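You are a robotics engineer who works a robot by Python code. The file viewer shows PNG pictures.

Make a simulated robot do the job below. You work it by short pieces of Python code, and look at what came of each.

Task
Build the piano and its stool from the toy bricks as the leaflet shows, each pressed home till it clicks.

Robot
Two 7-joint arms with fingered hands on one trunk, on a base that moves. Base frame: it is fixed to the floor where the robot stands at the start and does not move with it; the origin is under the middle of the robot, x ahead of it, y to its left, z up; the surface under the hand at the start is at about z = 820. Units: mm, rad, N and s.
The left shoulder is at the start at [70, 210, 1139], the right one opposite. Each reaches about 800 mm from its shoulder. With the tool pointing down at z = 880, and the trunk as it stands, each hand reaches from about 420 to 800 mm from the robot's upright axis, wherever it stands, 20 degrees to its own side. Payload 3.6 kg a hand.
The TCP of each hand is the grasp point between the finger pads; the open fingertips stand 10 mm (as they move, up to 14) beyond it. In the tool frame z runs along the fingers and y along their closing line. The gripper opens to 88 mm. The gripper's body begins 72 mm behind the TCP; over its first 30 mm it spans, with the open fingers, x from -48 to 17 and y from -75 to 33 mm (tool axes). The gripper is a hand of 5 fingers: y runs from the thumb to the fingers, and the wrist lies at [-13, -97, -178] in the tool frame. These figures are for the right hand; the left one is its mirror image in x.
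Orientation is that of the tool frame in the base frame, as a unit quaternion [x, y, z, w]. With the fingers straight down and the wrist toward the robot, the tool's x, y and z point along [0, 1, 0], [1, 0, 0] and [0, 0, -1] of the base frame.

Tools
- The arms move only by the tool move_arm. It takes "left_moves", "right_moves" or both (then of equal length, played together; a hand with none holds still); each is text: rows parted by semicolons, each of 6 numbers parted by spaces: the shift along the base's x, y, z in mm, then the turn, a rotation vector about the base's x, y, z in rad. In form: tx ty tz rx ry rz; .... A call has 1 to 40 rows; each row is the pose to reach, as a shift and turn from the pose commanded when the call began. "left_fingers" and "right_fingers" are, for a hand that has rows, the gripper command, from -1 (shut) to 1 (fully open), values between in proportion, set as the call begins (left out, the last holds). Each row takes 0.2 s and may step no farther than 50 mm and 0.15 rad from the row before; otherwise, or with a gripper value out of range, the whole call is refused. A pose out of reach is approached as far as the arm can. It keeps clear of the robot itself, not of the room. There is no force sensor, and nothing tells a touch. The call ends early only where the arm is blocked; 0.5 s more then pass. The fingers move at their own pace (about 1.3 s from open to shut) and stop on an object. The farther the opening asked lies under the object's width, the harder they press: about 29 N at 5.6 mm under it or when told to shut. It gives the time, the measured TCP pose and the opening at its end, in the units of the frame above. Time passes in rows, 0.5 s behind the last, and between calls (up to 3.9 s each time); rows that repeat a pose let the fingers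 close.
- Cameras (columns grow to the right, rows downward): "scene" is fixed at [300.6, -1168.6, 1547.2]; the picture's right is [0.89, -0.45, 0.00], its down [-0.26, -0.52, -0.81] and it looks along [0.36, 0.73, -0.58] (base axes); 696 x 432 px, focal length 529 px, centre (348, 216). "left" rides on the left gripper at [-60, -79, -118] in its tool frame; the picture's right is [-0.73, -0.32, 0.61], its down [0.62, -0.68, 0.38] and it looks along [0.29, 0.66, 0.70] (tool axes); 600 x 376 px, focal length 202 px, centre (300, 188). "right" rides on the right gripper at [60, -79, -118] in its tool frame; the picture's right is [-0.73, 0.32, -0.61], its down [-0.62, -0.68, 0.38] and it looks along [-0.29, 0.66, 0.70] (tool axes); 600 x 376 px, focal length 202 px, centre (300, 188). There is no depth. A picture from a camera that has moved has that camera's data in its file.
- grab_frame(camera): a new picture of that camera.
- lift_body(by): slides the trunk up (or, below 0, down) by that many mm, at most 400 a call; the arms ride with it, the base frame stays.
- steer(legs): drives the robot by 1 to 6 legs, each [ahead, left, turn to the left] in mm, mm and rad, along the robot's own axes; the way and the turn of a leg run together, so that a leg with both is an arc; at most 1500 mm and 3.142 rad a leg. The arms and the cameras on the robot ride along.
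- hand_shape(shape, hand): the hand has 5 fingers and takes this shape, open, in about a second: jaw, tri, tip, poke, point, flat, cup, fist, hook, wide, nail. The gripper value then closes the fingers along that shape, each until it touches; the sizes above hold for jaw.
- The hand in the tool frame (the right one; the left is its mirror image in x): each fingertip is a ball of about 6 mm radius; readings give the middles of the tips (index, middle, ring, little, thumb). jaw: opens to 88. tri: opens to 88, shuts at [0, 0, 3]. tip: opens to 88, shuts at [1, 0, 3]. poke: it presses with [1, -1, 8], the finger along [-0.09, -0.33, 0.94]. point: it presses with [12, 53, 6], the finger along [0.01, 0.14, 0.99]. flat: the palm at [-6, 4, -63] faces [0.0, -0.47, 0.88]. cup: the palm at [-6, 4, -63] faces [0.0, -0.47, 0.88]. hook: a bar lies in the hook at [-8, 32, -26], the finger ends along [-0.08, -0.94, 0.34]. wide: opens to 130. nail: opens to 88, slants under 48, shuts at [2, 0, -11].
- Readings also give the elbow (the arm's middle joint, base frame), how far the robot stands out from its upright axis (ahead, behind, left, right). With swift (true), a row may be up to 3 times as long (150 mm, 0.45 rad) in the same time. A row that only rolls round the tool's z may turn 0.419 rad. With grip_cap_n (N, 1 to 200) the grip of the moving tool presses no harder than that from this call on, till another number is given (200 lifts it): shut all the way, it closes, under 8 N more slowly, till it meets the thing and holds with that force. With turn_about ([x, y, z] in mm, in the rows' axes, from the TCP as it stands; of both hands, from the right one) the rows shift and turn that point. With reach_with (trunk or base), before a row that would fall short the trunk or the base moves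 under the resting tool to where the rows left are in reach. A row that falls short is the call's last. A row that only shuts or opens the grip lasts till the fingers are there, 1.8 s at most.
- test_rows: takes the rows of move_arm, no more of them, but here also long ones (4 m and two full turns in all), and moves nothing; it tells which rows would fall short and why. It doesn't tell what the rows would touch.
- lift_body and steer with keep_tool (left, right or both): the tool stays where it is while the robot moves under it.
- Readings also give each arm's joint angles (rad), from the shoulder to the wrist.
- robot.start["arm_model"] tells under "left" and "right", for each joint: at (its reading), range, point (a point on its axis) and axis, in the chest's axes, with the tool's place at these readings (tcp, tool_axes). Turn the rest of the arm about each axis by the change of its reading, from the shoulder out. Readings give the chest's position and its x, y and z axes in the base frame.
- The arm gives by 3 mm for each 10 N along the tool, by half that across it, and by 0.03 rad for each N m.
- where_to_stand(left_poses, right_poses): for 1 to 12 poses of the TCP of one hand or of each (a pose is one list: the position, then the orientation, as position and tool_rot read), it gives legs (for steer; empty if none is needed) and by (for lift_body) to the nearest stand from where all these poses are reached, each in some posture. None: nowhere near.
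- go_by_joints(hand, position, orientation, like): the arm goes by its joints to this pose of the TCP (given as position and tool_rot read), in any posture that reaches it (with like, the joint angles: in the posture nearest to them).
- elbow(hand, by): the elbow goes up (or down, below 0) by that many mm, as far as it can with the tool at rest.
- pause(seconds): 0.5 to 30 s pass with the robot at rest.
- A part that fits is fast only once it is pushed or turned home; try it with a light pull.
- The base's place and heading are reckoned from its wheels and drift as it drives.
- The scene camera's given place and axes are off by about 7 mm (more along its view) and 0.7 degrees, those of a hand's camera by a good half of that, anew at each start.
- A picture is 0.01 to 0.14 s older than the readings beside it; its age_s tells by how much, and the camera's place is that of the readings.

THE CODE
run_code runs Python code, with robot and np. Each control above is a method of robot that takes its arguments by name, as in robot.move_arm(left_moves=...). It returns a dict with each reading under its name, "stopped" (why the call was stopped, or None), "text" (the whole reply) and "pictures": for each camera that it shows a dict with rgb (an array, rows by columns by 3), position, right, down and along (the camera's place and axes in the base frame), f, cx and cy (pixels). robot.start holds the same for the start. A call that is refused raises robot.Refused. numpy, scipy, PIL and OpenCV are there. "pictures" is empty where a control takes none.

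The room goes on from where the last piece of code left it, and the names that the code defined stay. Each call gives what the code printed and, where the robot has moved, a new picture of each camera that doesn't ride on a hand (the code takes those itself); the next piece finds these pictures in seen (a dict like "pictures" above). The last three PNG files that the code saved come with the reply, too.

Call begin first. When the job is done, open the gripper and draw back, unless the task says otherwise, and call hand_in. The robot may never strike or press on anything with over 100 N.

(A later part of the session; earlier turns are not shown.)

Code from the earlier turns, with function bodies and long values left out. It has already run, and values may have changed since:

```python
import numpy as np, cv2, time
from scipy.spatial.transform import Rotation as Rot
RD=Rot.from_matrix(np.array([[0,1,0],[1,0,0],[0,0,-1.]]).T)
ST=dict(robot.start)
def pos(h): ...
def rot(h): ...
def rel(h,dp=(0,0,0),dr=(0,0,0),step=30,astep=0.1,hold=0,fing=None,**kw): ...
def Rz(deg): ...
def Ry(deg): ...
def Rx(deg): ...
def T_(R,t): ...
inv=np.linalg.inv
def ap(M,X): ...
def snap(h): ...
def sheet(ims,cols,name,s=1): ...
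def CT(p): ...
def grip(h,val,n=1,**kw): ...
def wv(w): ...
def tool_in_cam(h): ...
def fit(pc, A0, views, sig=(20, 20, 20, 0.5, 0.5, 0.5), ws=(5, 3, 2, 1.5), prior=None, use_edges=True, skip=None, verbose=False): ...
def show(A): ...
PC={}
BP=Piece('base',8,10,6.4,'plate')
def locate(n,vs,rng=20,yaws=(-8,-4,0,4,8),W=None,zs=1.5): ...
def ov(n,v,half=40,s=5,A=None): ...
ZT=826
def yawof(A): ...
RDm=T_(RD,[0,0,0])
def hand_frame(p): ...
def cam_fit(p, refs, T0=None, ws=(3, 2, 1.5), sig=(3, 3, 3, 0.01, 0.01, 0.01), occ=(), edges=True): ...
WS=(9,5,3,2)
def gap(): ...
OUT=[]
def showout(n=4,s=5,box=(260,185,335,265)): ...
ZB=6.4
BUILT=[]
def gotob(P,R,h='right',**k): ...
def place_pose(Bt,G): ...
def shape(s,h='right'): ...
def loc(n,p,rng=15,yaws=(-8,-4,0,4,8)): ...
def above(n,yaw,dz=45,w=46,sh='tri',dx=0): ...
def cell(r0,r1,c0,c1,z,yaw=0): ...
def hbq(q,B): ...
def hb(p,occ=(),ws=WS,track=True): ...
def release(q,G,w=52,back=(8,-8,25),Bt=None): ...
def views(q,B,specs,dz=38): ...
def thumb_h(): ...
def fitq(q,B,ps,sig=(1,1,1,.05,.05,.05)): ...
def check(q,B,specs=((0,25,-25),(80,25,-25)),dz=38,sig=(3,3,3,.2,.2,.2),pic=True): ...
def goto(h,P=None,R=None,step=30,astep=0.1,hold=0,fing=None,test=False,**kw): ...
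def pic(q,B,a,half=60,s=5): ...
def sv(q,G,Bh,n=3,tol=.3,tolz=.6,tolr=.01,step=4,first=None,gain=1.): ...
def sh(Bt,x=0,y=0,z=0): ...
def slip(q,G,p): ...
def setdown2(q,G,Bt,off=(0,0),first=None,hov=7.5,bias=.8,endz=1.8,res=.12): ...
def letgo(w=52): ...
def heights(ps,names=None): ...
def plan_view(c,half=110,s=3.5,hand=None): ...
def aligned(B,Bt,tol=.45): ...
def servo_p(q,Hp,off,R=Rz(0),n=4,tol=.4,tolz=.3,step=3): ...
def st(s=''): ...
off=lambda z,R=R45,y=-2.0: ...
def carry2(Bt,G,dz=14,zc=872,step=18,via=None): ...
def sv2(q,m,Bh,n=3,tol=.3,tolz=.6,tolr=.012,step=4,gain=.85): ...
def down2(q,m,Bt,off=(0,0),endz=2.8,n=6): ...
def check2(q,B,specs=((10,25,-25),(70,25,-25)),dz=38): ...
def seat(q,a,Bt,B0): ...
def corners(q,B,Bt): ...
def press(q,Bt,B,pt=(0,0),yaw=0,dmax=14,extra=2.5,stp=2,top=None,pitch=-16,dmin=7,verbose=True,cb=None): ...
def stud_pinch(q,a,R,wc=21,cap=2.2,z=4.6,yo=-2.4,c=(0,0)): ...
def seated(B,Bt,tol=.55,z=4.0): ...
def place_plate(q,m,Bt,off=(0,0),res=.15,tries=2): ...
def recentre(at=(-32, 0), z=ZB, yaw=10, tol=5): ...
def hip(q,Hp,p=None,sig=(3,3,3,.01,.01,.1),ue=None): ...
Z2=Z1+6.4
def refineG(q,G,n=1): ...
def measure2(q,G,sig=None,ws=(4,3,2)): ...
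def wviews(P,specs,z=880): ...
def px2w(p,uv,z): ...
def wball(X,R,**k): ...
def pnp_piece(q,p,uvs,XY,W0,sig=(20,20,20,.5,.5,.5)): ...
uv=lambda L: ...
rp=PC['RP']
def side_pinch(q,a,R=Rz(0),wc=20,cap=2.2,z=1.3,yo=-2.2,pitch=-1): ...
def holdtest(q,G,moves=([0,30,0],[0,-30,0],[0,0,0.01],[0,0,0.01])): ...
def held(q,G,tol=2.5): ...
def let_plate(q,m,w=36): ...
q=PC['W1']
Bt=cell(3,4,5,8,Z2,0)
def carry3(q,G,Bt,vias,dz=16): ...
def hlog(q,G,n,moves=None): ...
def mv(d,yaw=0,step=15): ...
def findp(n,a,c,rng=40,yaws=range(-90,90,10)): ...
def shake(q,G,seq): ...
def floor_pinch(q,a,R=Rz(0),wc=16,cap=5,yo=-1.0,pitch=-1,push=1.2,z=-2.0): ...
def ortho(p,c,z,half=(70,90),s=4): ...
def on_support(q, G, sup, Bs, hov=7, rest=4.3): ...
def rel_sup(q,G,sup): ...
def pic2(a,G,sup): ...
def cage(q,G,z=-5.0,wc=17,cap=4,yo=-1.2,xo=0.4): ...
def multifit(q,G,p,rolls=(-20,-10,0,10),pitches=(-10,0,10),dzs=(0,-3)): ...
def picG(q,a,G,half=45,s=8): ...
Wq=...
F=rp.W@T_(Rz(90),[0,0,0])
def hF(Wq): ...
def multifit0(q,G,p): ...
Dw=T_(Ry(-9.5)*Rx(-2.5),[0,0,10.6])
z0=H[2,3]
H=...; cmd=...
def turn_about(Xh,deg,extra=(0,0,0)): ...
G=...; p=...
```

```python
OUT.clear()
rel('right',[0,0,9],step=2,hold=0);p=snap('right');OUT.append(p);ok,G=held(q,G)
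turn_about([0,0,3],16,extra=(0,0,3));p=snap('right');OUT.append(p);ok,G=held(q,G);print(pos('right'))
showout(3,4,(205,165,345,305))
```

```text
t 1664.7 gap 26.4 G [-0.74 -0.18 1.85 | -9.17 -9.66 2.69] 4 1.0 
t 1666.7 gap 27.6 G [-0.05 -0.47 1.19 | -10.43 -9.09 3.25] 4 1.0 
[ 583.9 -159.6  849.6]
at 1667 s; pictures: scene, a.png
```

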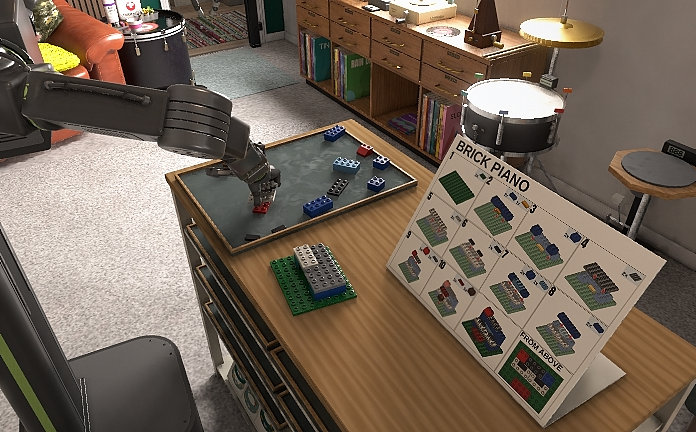

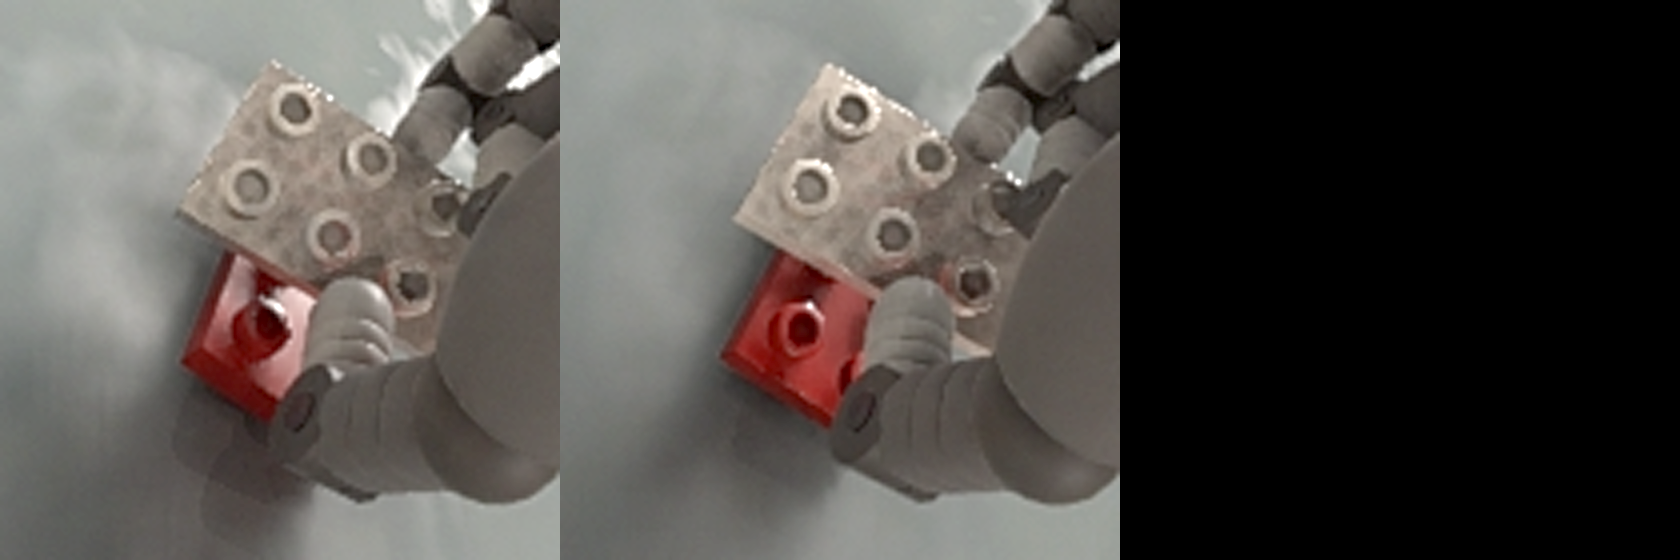

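```python
goto('right',[622,-205,846],Rz(30)*RD,step=9,astep=.06);ok,G=held(q,G)
if ok:
    goto('right',[622,-205,828],step=4,hold=1)
grip('right',wv(40),2);rel('right',[10,-5,40],step=12,hold=1);a=snap('right')
findp('W1',a,[622,-205],20,range(10,60,8));locate('RP',[a],8,zs=2)
sheet([ov('W1',a,70,5)],1,'a.png')
```

```text
t 1668.8 gap 27.6 G [-0.02 -0.44 1.65 | -11.53 -9.25 3.59] 4 1.0 
W1 [620.19 -205.22 827.03 | -0.09 -0.05 32.87] sc 0.94 158 6 0.98 [0.126 0.084 0.287]
RP [583.78 -158.69 827.59 | 0.01 0.08 -34.62] sc 0.89 178 8 0.97 [0.031 0.081 0.191]
at 1673 s; pictures: scene, a.png
```

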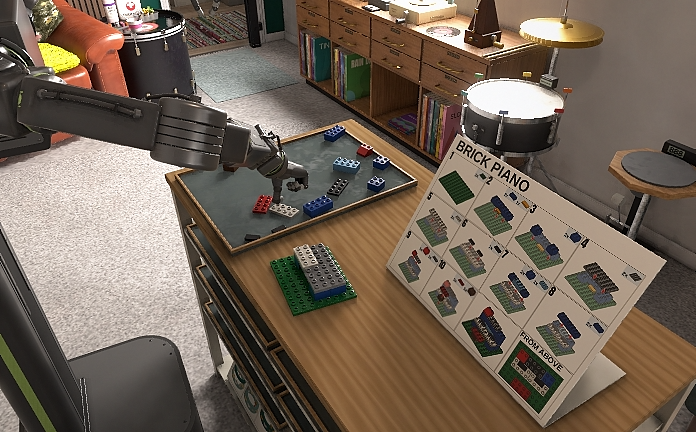

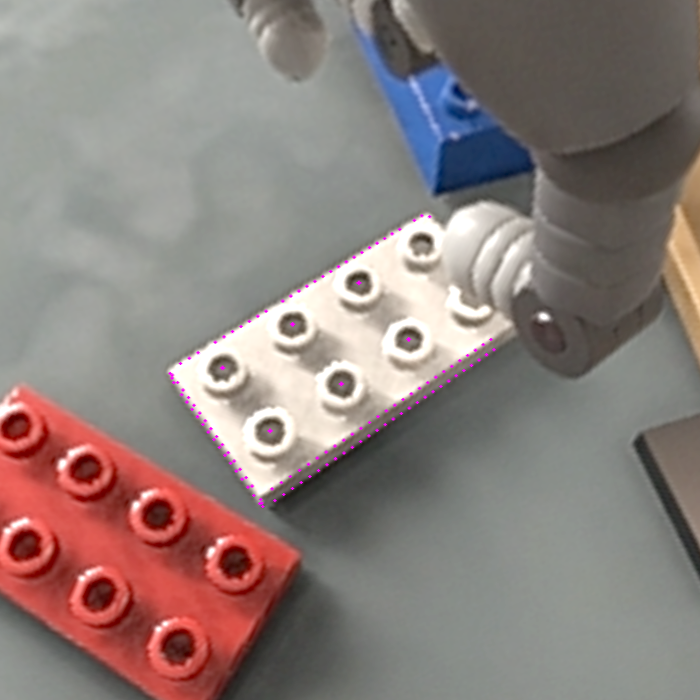

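```python
a=above('W1',yawof(q.W),dz=30,w=38,sh='nail');loc('W1',a,5)
G,inf=side_pinch(q,a,yo=0.2,z=-1.2,cap=2.3,wc=19,pitch=-1.5)
rel('right',[0,0,5],step=2,hold=2);ok,G=held(q,G)
```

```text
W1 [620.27 -204.89 827.22 | -0.13 -0.07 32.85] sc 0.94 132 6 0.9 [0.171 0.109 0.32 ]
    [0.12 -0.32 33.18 | 0.27 0.24 0.10] 6 1.0
    [0.77 -0.61 17.99 | 0.13 -0.17 0.16] 5 1.0
    [0.81 -0.64 17.88 | 0.08 -0.45 0.13] 5 1.0
    [0.98 0.98 3.02 | 0.04 -1.01 -0.13] 4 1.0
    [1.21 0.89 2.82 | 0.02 -1.43 -0.08] 4 1.0
    [0.02 -0.10 -0.97 | -0.42 -1.85 0.31] 5 0.9
    [0.31 0.60 -1.14 | -0.07 -1.90 -0.65] 4 1.0
    [0.68 0.08 -1.31 | 0.04 -1.83 -0.04] 4 1.0
close t 1681.7 w 27.3 gap 26.5 [  1.6  17.9 -11.2] [  0.8 -21.6 -12.3]
wait t 1682.6 w 27.3 gap 26.5 [  1.6  17.9 -11.2] [  0.8 -21.6 -12.3]
[-2.21 -0.30 1.16 | -0.22 1.45 1.64] 4
up t 1683.9 w 25.9 gap 26.8 [  2.5  18.6 -11. ] [  1.2 -21.2 -10.9]
[-2.22 -0.67 -0.32 | -5.03 1.14 0.95] 4
t 1685.5 gap 20.3 G [-1.08 -0.15 -7.30 | 0.13 2.31 2.99] 5 1.0
at 1686 s; pictures: scene, a.png
```

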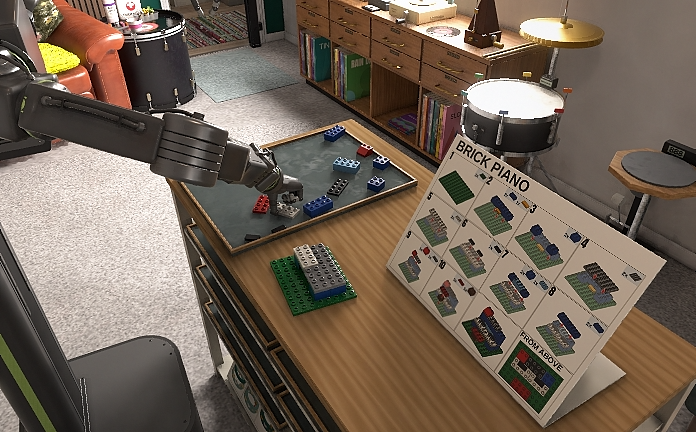

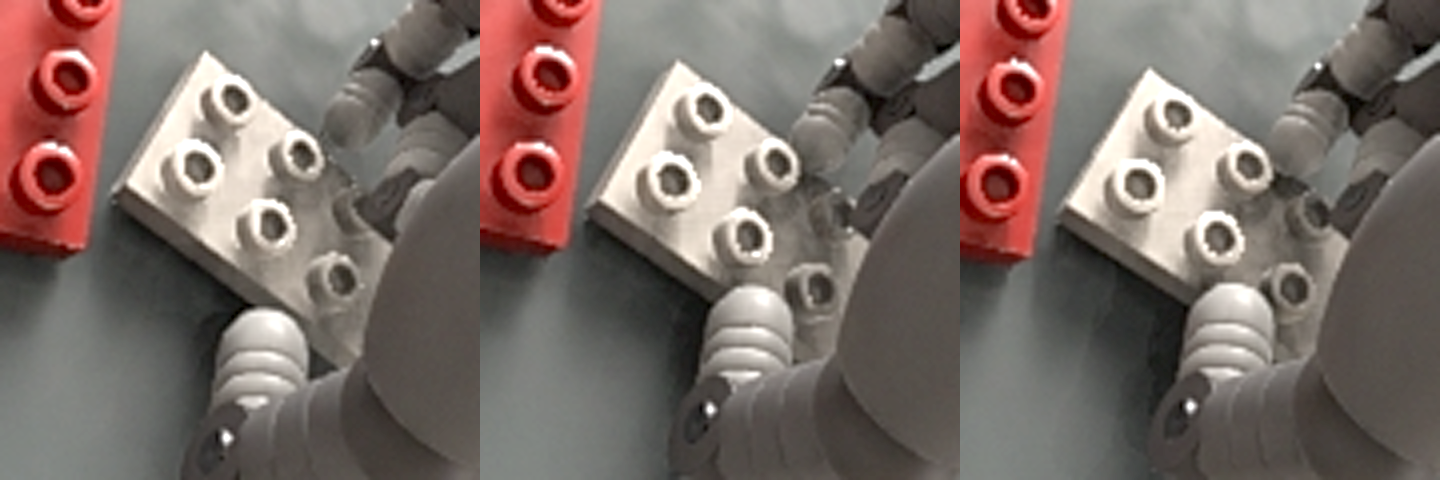

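```python
import io,contextlib
def quiet(f,*a,**k):
    with contextlib.redirect_stdout(io.StringIO()): return f(*a,**k)
def pinch3(n,cap,z=0.9,yo=-0.5,pitch=-1,wc=19,wo=38,R=Rz(0),wait=3):
    q=PC[n];yaw=yawof(q.W)+yawof(T_(R,[0,0,0]))
    goto('right',np.r_[q.W[:2,3],ZT+20],Rz(yaw)*Ry(pitch)*RD,step=20,astep=.14,fing=wv(wo),hold=1);a=snap('right');quiet(loc,n,a,5)
    Rp_=R*Ry(pitch);off=lambda z:R.apply([0.4,yo,0])+[0,0,z];Hp=inv(q.W)@hand_frame(a)
    a,Hp=quiet(servo_p,q,Hp,off(z+3.5),Rp_,n=1,step=6);a,Hp=quiet(servo_p,q,Hp,off(z),Rp_,n=4,tolz=.25)
    grip('right',wv(wc),2,grip_cap_n=cap);g=[(ST['right_grip_width'],float(gap()))]
    for i in range(wait):rel('right',[0,0,.01],hold=2);g.append((ST['right_grip_width'],float(gap())))
    a,Hp,inf=hip(q,Hp,sig=(3,3,3,.1,.1,.1));print('cap',cap,'closed',g,show(inv(Hp)));return inv(Hp)
def relocate(n,c,rng=40):
    q=PC[n];y0=yawof(q.W)
    goto('right',np.r_[pos('right')[:2],865],step=12,fing=wv(38));goto('right',[c[0]+15,c[1]-15,870],step=25,hold=1);a=snap('right')
    quiet(findp,n,a,c,rng,np.arange(-30,31,10)+y0);print('  found',show(q.W))
def trial3(n,G,moves,lift=6):
    q=PC[n];rel('right',[0,0,lift],step=1.5,hold=0);ok,G2=held(q,G);k=0;P0=pos('right').copy()
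    for d,stp in moves:
        if not ok or gap()<23.5:break
        G=G2;P0=pos('right').copy();rel('right',d,step=stp);ok,G2=held(q,G);k+=1
    ok=ok and gap()>23.5
    c=.5*(P0+pos('right'))
    if ok:rel('right',[0,0,-lift+.5],step=2,hold=1);grip('right',wv(38),2);c=pos('right')
    print('RESULT',ok,k);relocate(n,c,20 if ok else 50);return ok
relocate('W1',[620,-205],15)
G=pinch3('W1',1.4)
trial3('W1',G,[([40,50,0],10),([10,80,0],10)]+[([0,60,0],15),([0,-60,0],15)]*4)
```

```text
  found [621.11 -204.00 827.85 | -0.13 -0.10 35.81]
cap 1.4 closed [(26.6, 27.1), (25.8, 26.1), (25.8, 26.1), (25.8, 26.1)] [-2.26 0.62 -1.13 | 0.46 0.61 -0.96]
t 1695.0 gap 26.1 G [-1.85 0.36 -1.71 | -0.39 -0.08 -1.12] 4 1.0 
t 1697.0 gap 26.1 G [-1.98 0.37 -1.54 | -0.81 -0.14 -1.27] 4 1.0 
t 1699.5 gap 26.1 G [-1.71 0.24 -1.83 | -0.93 -0.39 -1.15] 4 1.0 
t 1700.8 gap 26.1 G [-1.68 0.22 -1.81 | -1.11 -0.71 -1.22] 4 1.0 
t 1702.2 gap 26.1 G [-1.67 0.22 -1.81 | -1.14 -0.70 -1.10] 4 1.0 
t 1704.4 gap 26.1 G [-1.58 0.16 -1.91 | -1.19 -0.76 -1.10] 4 1.0 
t 1705.7 gap 26.1 G [-1.78 0.24 -1.70 | -1.31 -0.57 -1.19] 4 1.0 
t 1707.0 gap 26.1 G [-1.77 0.20 -1.67 | -1.54 -0.52 -1.11] 4 1.0 
t 1708.3 gap 25.9 G [-2.16 0.16 -1.56 | -2.98 -0.09 -1.46] 4 1.0 
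t 1709.6 gap 25.9 G [-1.72 -0.22 -2.06 | -4.42 -0.19 -1.39] 4 1.0 
t 1711.0 gap 25.9 G [-1.90 -0.14 -1.90 | -4.80 0.03 -1.31] 4 1.0 
RESULT True 10
  found [669.38 -75.76 826.62 | -0.06 -0.10 34.37]
at 1716 s; pictures: scene
```

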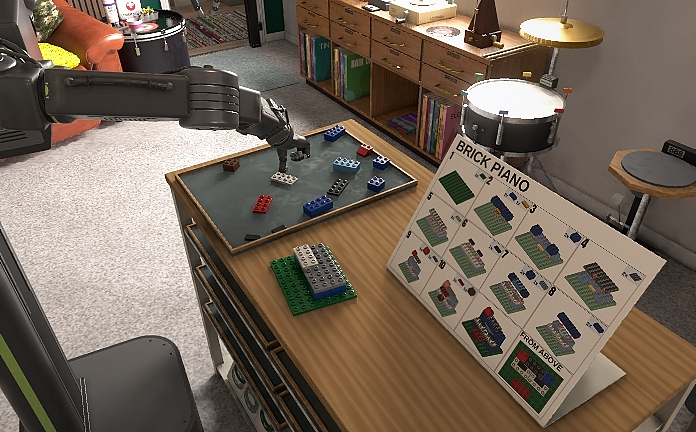

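```python
G=pinch3('W1',1.0,z=0.7)
trial3('W1',G,[([0,60,0],15),([0,-60,0],15)]*4+[([-20,-60,0],15),([-15,-60,0],15)])
```

```text
cap 1.0 closed [(26.7, 26.2), (26.1, 27.6), (26.1, 27.6), (26.1, 27.6)] [-2.47 0.60 -0.93 | 0.04 1.42 -0.79]
t 1725.2 gap 27.6 G [-2.34 0.18 -1.15 | -3.08 2.04 -1.55] 4 1.0 
t 1726.5 gap 27.6 G [-2.24 -0.12 -1.52 | -5.96 1.75 -1.47] 4 1.0 
t 1728.0 gap 27.6 G [-2.60 -0.05 -1.30 | -6.85 2.11 -1.57] 4 1.0 
t 1729.4 gap 27.4 G [-2.48 -0.20 -1.57 | -7.84 2.09 -1.74] 4 1.0 
t 1730.7 gap 27.4 G [-2.57 -0.34 -1.43 | -9.16 2.06 -1.84] 4 1.0 
t 1732.1 gap 27.4 G [-2.63 -0.27 -1.32 | -9.13 2.08 -1.77] 4 1.0 
t 1733.4 gap 27.4 G [-2.52 -0.43 -1.44 | -10.01 2.12 -2.00] 4 1.0 
t 1734.6 gap 27.4 G [-2.68 -0.28 -1.23 | -9.46 2.27 -1.76] 4 1.0 
t 1736.0 gap 27.4 G [-2.44 -0.53 -1.44 | -10.68 1.72 -1.79] 4 1.0 
t 1737.5 gap 27.4 G [-2.47 -0.45 -1.53 | -9.88 2.12 -1.93] 4 1.0 
t 1739.0 gap 27.4 G [-2.62 -0.39 -1.33 | -9.78 2.33 -1.89] 4 1.0 
RESULT True 10
  found [633.75 -197.16 827.02 | -0.06 -0.08 33.83]
at 1744 s; pictures: scene
```

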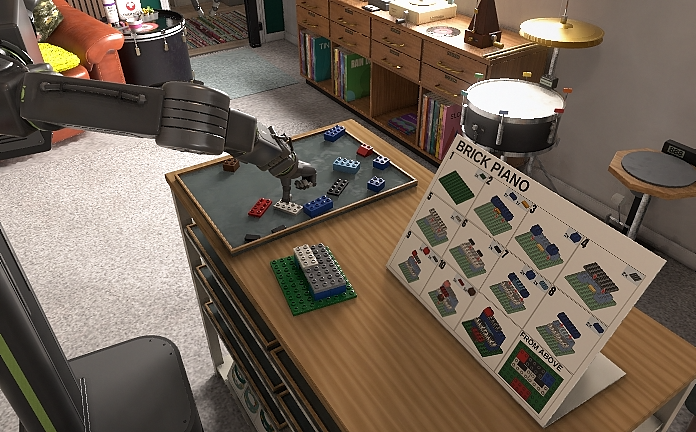

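```python
G=pinch3('W1',1.3,z=1.1)
rel('right',[0,0,6],step=1.5);ok,G=held(q,G)
def carry4(q,G,Bt,vias,dz=16,step=10):
    ok=True
    for P,yaw in vias:
        goto('right',P,None if yaw is None else Rz(yaw)*RD,step=step,astep=.05);ok,G2=held(q,G)
        if not ok or gap()<q.a*2-8.5:return False,G
        G=G2
    P,R=place_pose(sh(Bt,z=dz),G);gotob(P,R,step=step,astep=.05,hold=1);ok,G=held(q,G);return ok and gap()>q.a*2-8.5,G
if ok and gap()>23.5:
    ok,G=carry4(q,G,sh(Bt,y=-3),[([630,-205,858],None),([612,-320,868],10)],dz=15)
    if ok:
        MS=(.6,.6,.6,.05,.03,.05)
        m=measure2(q,G);m=place_plate(q,m,Bt,off=(0,-1.5),tries=1)
        sheet([pic(q,m[3],m[0],60,6)],1,'a.png')
```

```text
cap 1.3 closed [(25.1, 26.8), (25.4, 25.6), (25.4, 25.6), (25.4, 25.6)] [-2.13 0.64 -1.30 | -0.67 0.30 -0.12]
t 1752.5 gap 25.4 G [-2.17 0.42 -1.81 | -5.26 1.18 -0.81] 4 1.0 
t 1753.5 gap 25.4 G [-2.82 0.28 -1.32 | -8.47 1.91 -1.28] 4 1.0 
t 1756.7 gap 25.4 G [-2.36 0.13 -1.95 | -9.67 1.39 -0.77] 4 1.0 
t 1760.7 gap 25.4 G [-2.36 -0.08 -2.14 | -11.89 1.60 -0.91] 4 1.0 
t 1760.7 gap 25.4 G [-2.35 -0.09 -2.14 | -11.90 1.60 -0.91] 4 1.0  B [2.16 -35.16 48.23 | -2.34 0.26 -0.35] 45 0.93 [ 587.2 -438.2  818.6   -3.7]
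t 1762.0 gap 25.4 G [-2.52 -0.08 -2.11 | -12.70 1.58 -1.29] 4 1.0  B [0.29 -32.54 40.24 | -0.55 0.12 -0.27] 43 0.95 [ 588.  -437.6  820.4   -3.8]
t 1762.6 gap 25.4 G [-2.56 -0.12 -2.04 | -13.01 1.64 -1.36] 4 1.0  B [0.24 -33.37 39.62 | -0.39 0.04 -0.35] 46 0.93 [ 588.  -438.2  818.7   -3.7]
t 1763.5 gap 25.4 G [-2.60 -0.13 -1.92 | -13.38 1.66 -1.27] 4 1.0  B [0.81 -32.43 38.78 | -0.30 -0.01 0.20] 46 0.91 [ 588.2 -437.8  819.1   -3.7]
t 1763.9 gap 25.4 G [-2.69 -0.12 -1.77 | -13.60 1.78 -1.29] 4 1.0  B [-0.30 -32.86 38.23 | -0.53 0.11 0.20] 46 0.9 [ 588.5 -439.1  819.8   -3.7]
t 1764.4 gap 25.4 G [-2.71 -0.11 -1.76 | -13.61 1.90 -1.19] 4 1.0  B [-1.10 -32.47 37.58 | -0.08 0.07 0.32] 46 0.93 [ 588.9 -438.1  820.2   -3.7]
t 1765.1 gap 25.4 G [-2.73 -0.13 -1.65 | -13.95 1.70 -1.25] 4 1.0  B [-0.11 -31.89 36.53 | -0.25 -0.18 0.22] 46 0.92 [ 588.  -436.9  818.5   -3.7]
t 1765.5 gap 25.4 G [-2.50 -0.16 -1.86 | -13.38 1.96 -1.39] 4 1.0  B [0.03 -32.04 35.31 | 0.30 0.13 0.11] 45 0.93 [ 588.1 -438.3  819.    -3.6]
SEATED
at 1766 s; pictures: scene, a.png
```

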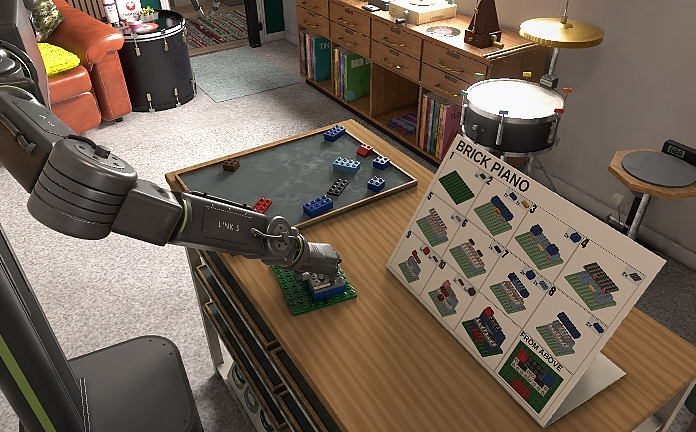

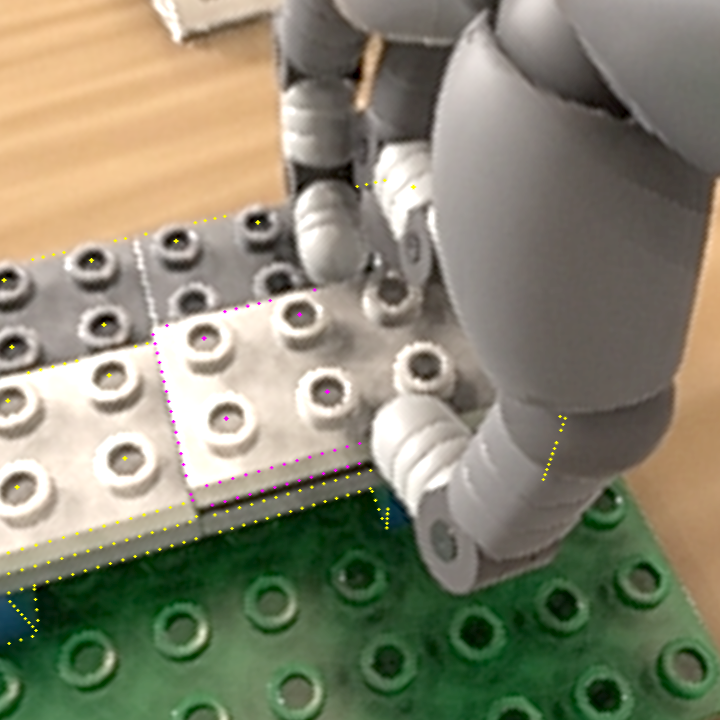

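```python
B=let_plate(q,m)
B=check2(q,B)
if seated(B,Bt,.45,4.2):
    B=press(q,Bt,B,pt=(0,0),yaw=10,dmax=15,dmin=12,stp=2.5)
    B=check2(q,B)
```

```text
open t 1766.9 w 37.4 gap 36.3 [  1.   23.9 -11. ] [  1.2 -25.4 -10.9]
t 1766.9 gap 36.3 G [-2.28 -0.14 -1.58 | -13.29 1.61 -1.25] 5 1.0  B [0.39 -32.07 34.81 | 0.37 -0.24 0.12] 44 0.93 [ 588.8 -438.1  819.4   -3.7]
t 1767.7 gap 36.3 G [-2.52 -0.29 -5.70 | -13.54 1.40 -1.40] 6 1.0  B [0.16 -32.13 35.14 | 0.18 -0.49 -0.03] 46 0.93 [ 588.5 -438.9  819.2   -3.7]
re-finding base
   {'ns': 46, 'inl': 0.81} [  0. -10.]
check [0.05 -32.10 35.28 | 0.28 -0.25 0.04] corners(++,+-,-+,--) [3.5  3.19 3.37 3.05] 16 0.69 [ 587.4 -452.4  818.4   -3.5]
cmd 6.5 give 0.9 ball [  0.6 -32.5  48. ] [3.6 3.5 3.5 3.4] 3 1.0 
cmd 9.0 give 2.6 ball [  0.6 -32.7  47.5] [3.5 3.2 3.6 3.3] 3 1.0 
cmd 11.5 give 4.1 ball [  1.1 -32.3  46.1] [2.9 1.4 4.9 3.4] 3 0.83 
cmd 14.0 give 6.2 ball [  1.  -31.7  47.4] [2.6 0.5 4.4 2.3] 3 0.83 
cmd 16.5 give 7.8 ball [  0.7 -31.8  46.5] [ 2.6 -0.2  3.5  0.7] 3 0.83 
cmd 19.0 give 9.8 ball [  0.5 -31.8  46. ] [2.8 0.5 2.6 0.3] 3 0.83 
cmd 21.5 give 12.2 ball [  0.  -31.7  45.8] [ 2.7 -0.1  2.4 -0.3] 3 0.83 
re-finding base
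   {'ns': 53, 'inl': 0.86} [ 0. 10.]
cmd 24.0 give 14.6 ball [ -0.3 -48.3  44.3] [3.3 0.2 3.2 0.1] 5 1.0 
cmd 24.8 give 15.3 ball [  0.2 -47.9  43.8] [3.1 0.2 3.  0.1] 5 0.9 
max give 15.3 [ 2.9  0.2  2.7 -0. ] 7 plate moved [ 6.5 15.6  0.1  0.6]
check [0.02 -31.89 33.34 | 2.66 0.03 0.04] corners(++,+-,-+,--) [ 2.81 -0.14  2.83 -0.13] 16 0.97 [ 594.5 -439.   820.7   -3.1]
at 1800 s; pictures: scene, a.png
```

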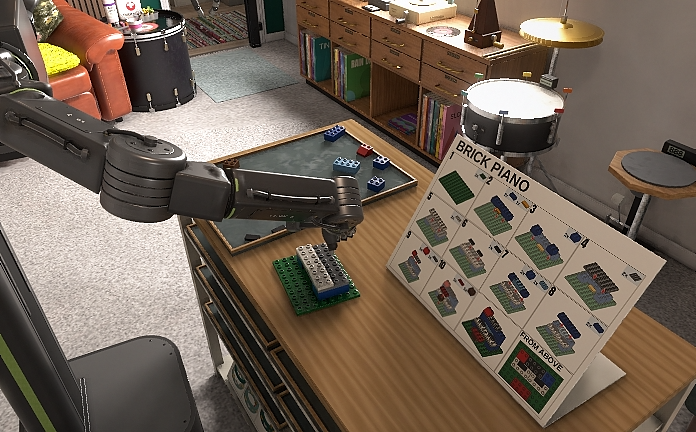

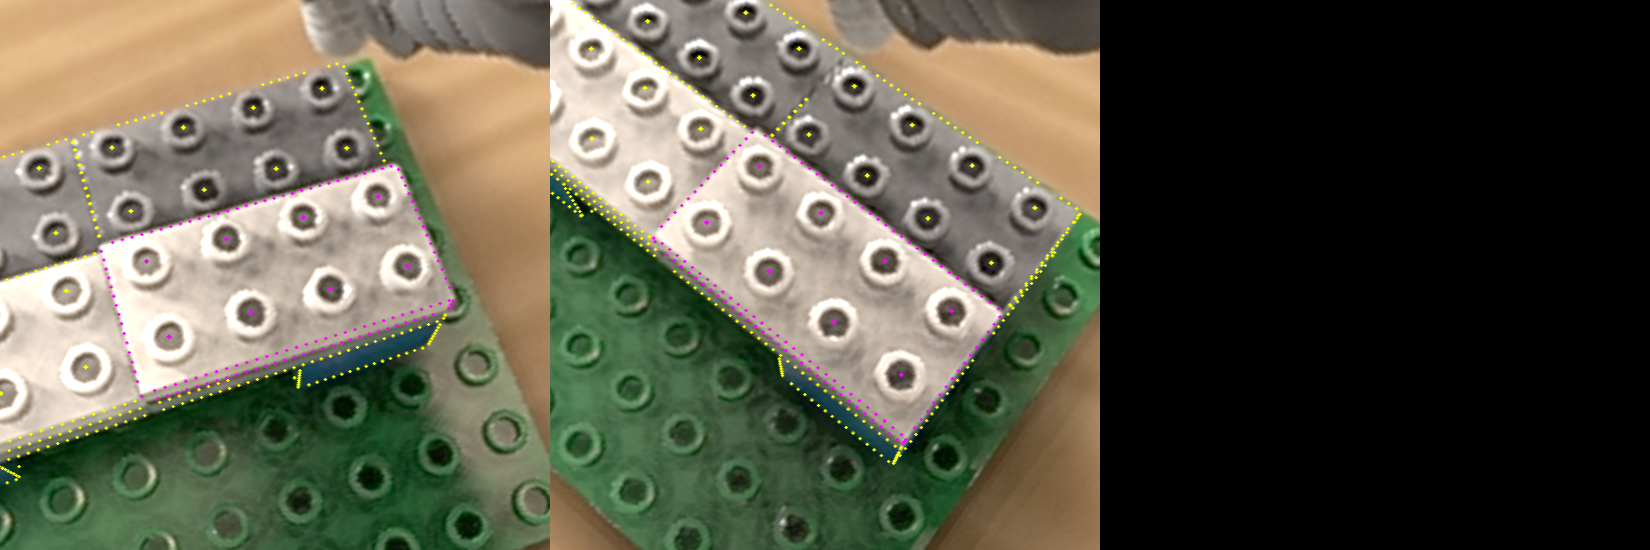

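```python
def hb(p,occ=(),ws=WS,track=True):
    refs_=lambda:[(BP,BP.W)]+[(b,BP.W@b.B) for b in BUILT]
    Hw=hand_frame(p);W=BP.W.copy()
    def one(dx,dy):
        BP.W=W.copy();BP.W[:2,3]+=[dx,dy]
        try:T,inf=cam_fit(p,refs_(),ws=ws,occ=occ)
        except Exception: BP.W=W.copy();return None
        Tb=inv(BP.W)@T;Hb=Tb@tool_in_cam(p['hand'])@inv(RDm);yw=yawof(Hw@inv(Hb));t=Hw[:3,3]-Rz(yw).apply(Hb[:3,3]);BP.W=W.copy()
        d=np.linalg.norm(t[:2]-W[:2,3]);return (inf['inl']*min(inf['ns'],25)/25-.012*d-.02*max(0,abs(t[2]-W[2,3])-2.5),Tb,Hb,inf,np.r_[t,yw],d)
    r=one(0,0)
    if r is None or r[3]['inl']<.8 or r[3]['ns']<12:
        c=[x for x in [r]+[one(dx,dy) for dx,dy in [(-4,0),(4,0),(0,4),(0,-4),(-8,0),(8,0),(0,8),(0,-8),(5,5),(-5,5),(5,-5),(-5,-5)]] if x is not None]
        r=max(c,key=lambda x:x[0]);print('re-found base',r[3],'shift %.1f'%r[5])
    _,p['Tb'],p['Hb'],p['inf'],p['bw'],d=r
    if track and r[3]['ns']>=12 and (d>1.5 or abs(p['bw'][3]-yawof(W))>1): BP.W=T_(Rz(p['bw'][3]),np.r_[p['bw'][:2],W[2,3]])
    return p['Hb']
B=press(q,Bt,B,pt=(0,0),yaw=10,dmax=16,dmin=13,stp=2.5)
B=check2(q,B)
```

```text
cmd 6.5 give 0.9 ball [  1.4 -31.3  45.4] [3.2 1.2 2.9 0.8] 3 1.0 
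cmd 9.0 give 2.8 ball [  1.2 -31.   47.2] [2.9 1.  2.8 0.9] 3 0.83 
cmd 11.5 give 5.0 ball [  1.2 -31.   46.9] [2.9 0.6 2.9 0.5] 3 0.83 
cmd 14.0 give 7.4 ball [  1.1 -31.   46.8] [2.9 0.8 2.8 0.7] 3 0.83 
cmd 16.5 give 8.2 ball [  1.2 -30.9  45.2] [ 0.  -0.   0.4  0.3] 3 1.0 
cmd 19.0 give 10.7 ball [  1.2 -30.8  45.2] [0.  0.1 0.3 0.4] 3 1.0 
cmd 21.5 give 13.1 ball [  0.4 -30.7  45.1] [-0.   0.7 -0.1  0.6] 3 1.0 
max give 13.1 [-0.1  0.1 -0.2  0.1] 7 plate moved [ 8.4 -3.6 -0.1  0.9]
check [-0.10 -32.01 32.09 | -0.43 0.32 -0.09] corners(++,+-,-+,--) [-0.24  0.24 -0.07  0.42] 16 0.97 [ 599.8 -443.6  819.6   -2.2]
at 1823 s; pictures: scene, a.png
```

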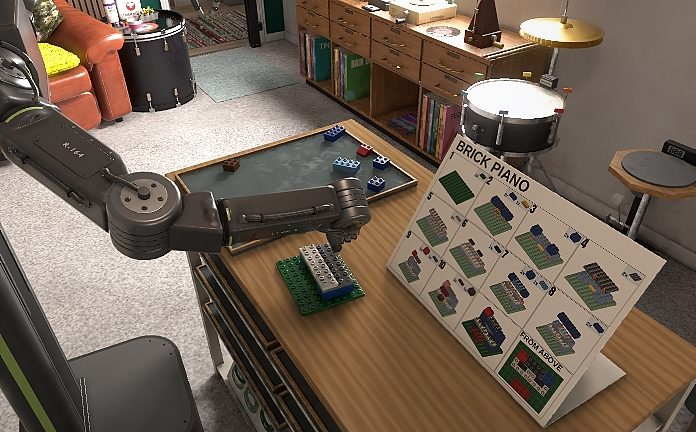

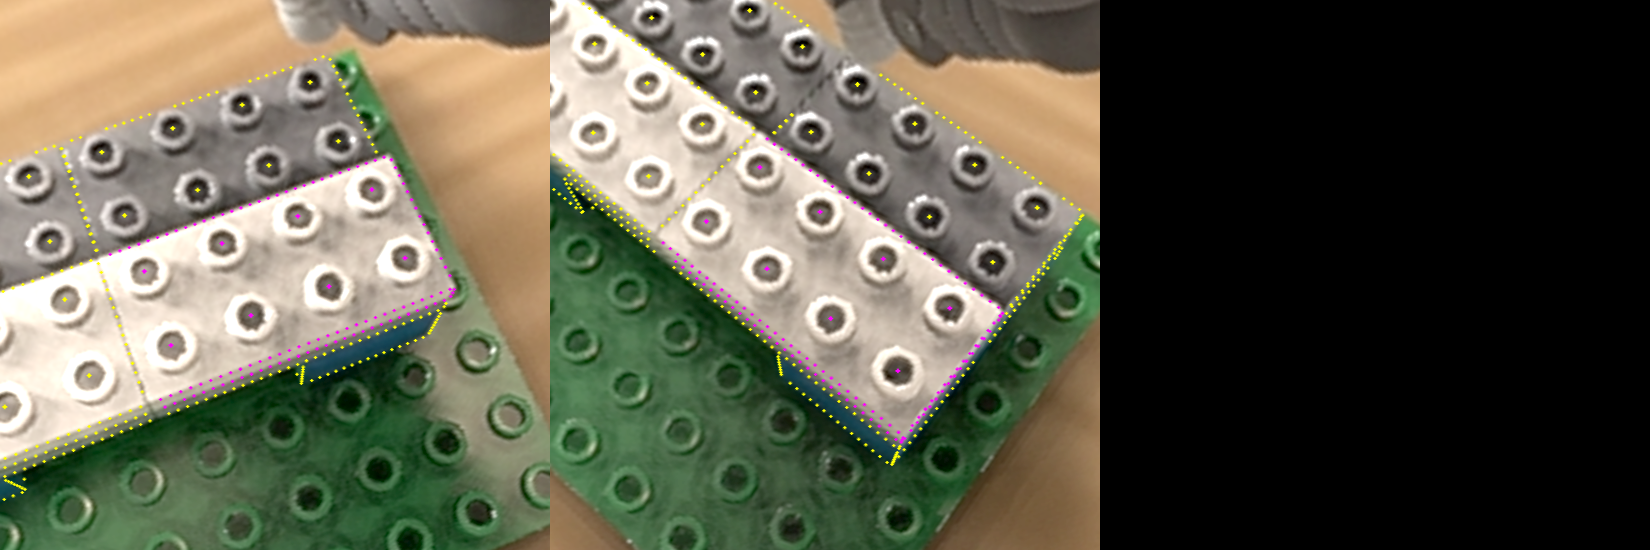

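```python
B=press(q,Bt,B,pt=(0,-16),yaw=10,dmax=14,dmin=13,stp=3)
q.B=Bt.copy();BUILT.append(q)
ps=views(q,cell(2,3,4,5,Z2),[(0,35,-35),(35,35,-35),(70,30,-30),(-25,35,-35)],dz=42);heights(ps);print(ps[-1]['bw'])
```

```text
cmd 7.0 give 1.3 ball [  1.9 -47.2  45.3] [-0.2  0.1 -0.1  0.2] 5 1.0 
cmd 10.0 give 4.0 ball [  1.6 -47.2  45. ] [-0.1  0.3 -0.2  0.2] 5 0.9 
cmd 13.0 give 7.0 ball [  1. -48.  44.] [-0.3  0.1 -0.2  0.2] 5 1.0 
cmd 16.0 give 9.5 ball [  0.8 -48.1  43.6] [-0.2  0.1 -0.2  0.1] 5 1.0 
cmd 19.0 give 12.0 ball [ -0.2 -47.8  44.3] [-0.   0.1 -0.1  0. ] 5 1.0 
cmd 21.2 give 14.1 ball [  0.4 -47.7  44.2] [-0.1  0.3 -0.2  0.2] 5 1.0 
max give 14.1 [-0.2  0.  -0.1  0.2] 8 plate moved [ 4.1 -1.9 -0.1  0.5]
G1 [-0.04 0.00 0.13 | 0.19 0.33 0.05] corners [ 0.05 -0.16  0.42  0.21] 32 1.0 [0.13 0.24 0.33]
G2 [-0.00 0.05 -0.02 | 0.05 0.22 0.02] corners [-0.11 -0.16  0.13  0.08] 32 1.0 [0.13 0.22 0.31]
W2 [0.01 0.02 -0.08 | 0.17 0.06 0.13] corners [-0.01 -0.19  0.02 -0.16] 32 1.0 [0.1  0.22 0.35]
W1 [0.05 0.02 -0.15 | -0.04 0.10 0.01] corners [-0.2  -0.16 -0.14 -0.1 ] 32 1.0 [0.09 0.21 0.34]
[ 603.756 -445.009  819.156   -1.668]
at 1849 s; pictures: scene
```

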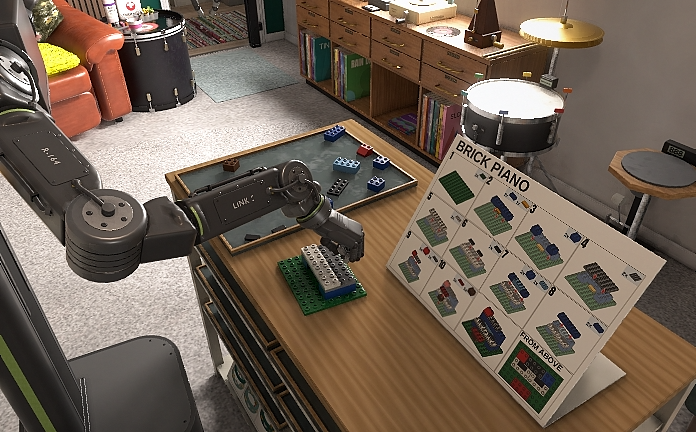

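```python
quiet(recentre,at=(-48,0),z=ZB);p,H=hbq(BUILT[0],None);print(p['bw'],p['inf'])
gotob([-30,40,100],Rz(15),step=25,astep=.14)
shape('nail');grip('right',wv(38),1)
pt_=wviews([555,-268],[(16,15,-15),(60,20,-25)],z=868)
for n in ('T1','T2','RP'):locate(n,pt_[:1],25 if n=='RP' else 6,zs=1.5);locate(n,pt_[1:],4,zs=1.5)
sheet([ortho(x,(560,-255),833,(65,50),6) for x in pt_],3,'a.png')
```

```text
[ 583.89  -437.457  819.586   -3.964] {'ns': 33, 'inl': 0.95}
T1 [584.91 -268.67 825.19 | -0.02 -0.03 -76.51] sc 0.85 96 0 0.79 [0.231 0.435 0.771]
T1 [584.98 -268.59 826.03 | -0.03 0.03 -81.54] sc 0.84 86 0 0.83 [0.127 0.485 0.89 ]
T2 [522.13 -269.48 824.36 | 0.02 -0.00 54.53] sc 0.66 73 0 0.97 [0.066 0.159 0.6  ]
T2 [522.51 -267.92 823.89 | 0.01 0.04 54.73] sc 0.63 78 0 0.95 [0.165 0.09  0.62 ]
RP [573.92 -168.05 826.78 | 0.18 -0.02 -45.04] sc 0.85 138 8 0.99 [0.037 0.187 0.242]
RP [574.57 -166.61 826.00 | 0.18 0.12 -44.73] sc 0.94 178 8 0.81 [0.112 0.334 0.359]
at 1875 s; pictures: scene, a.png
```

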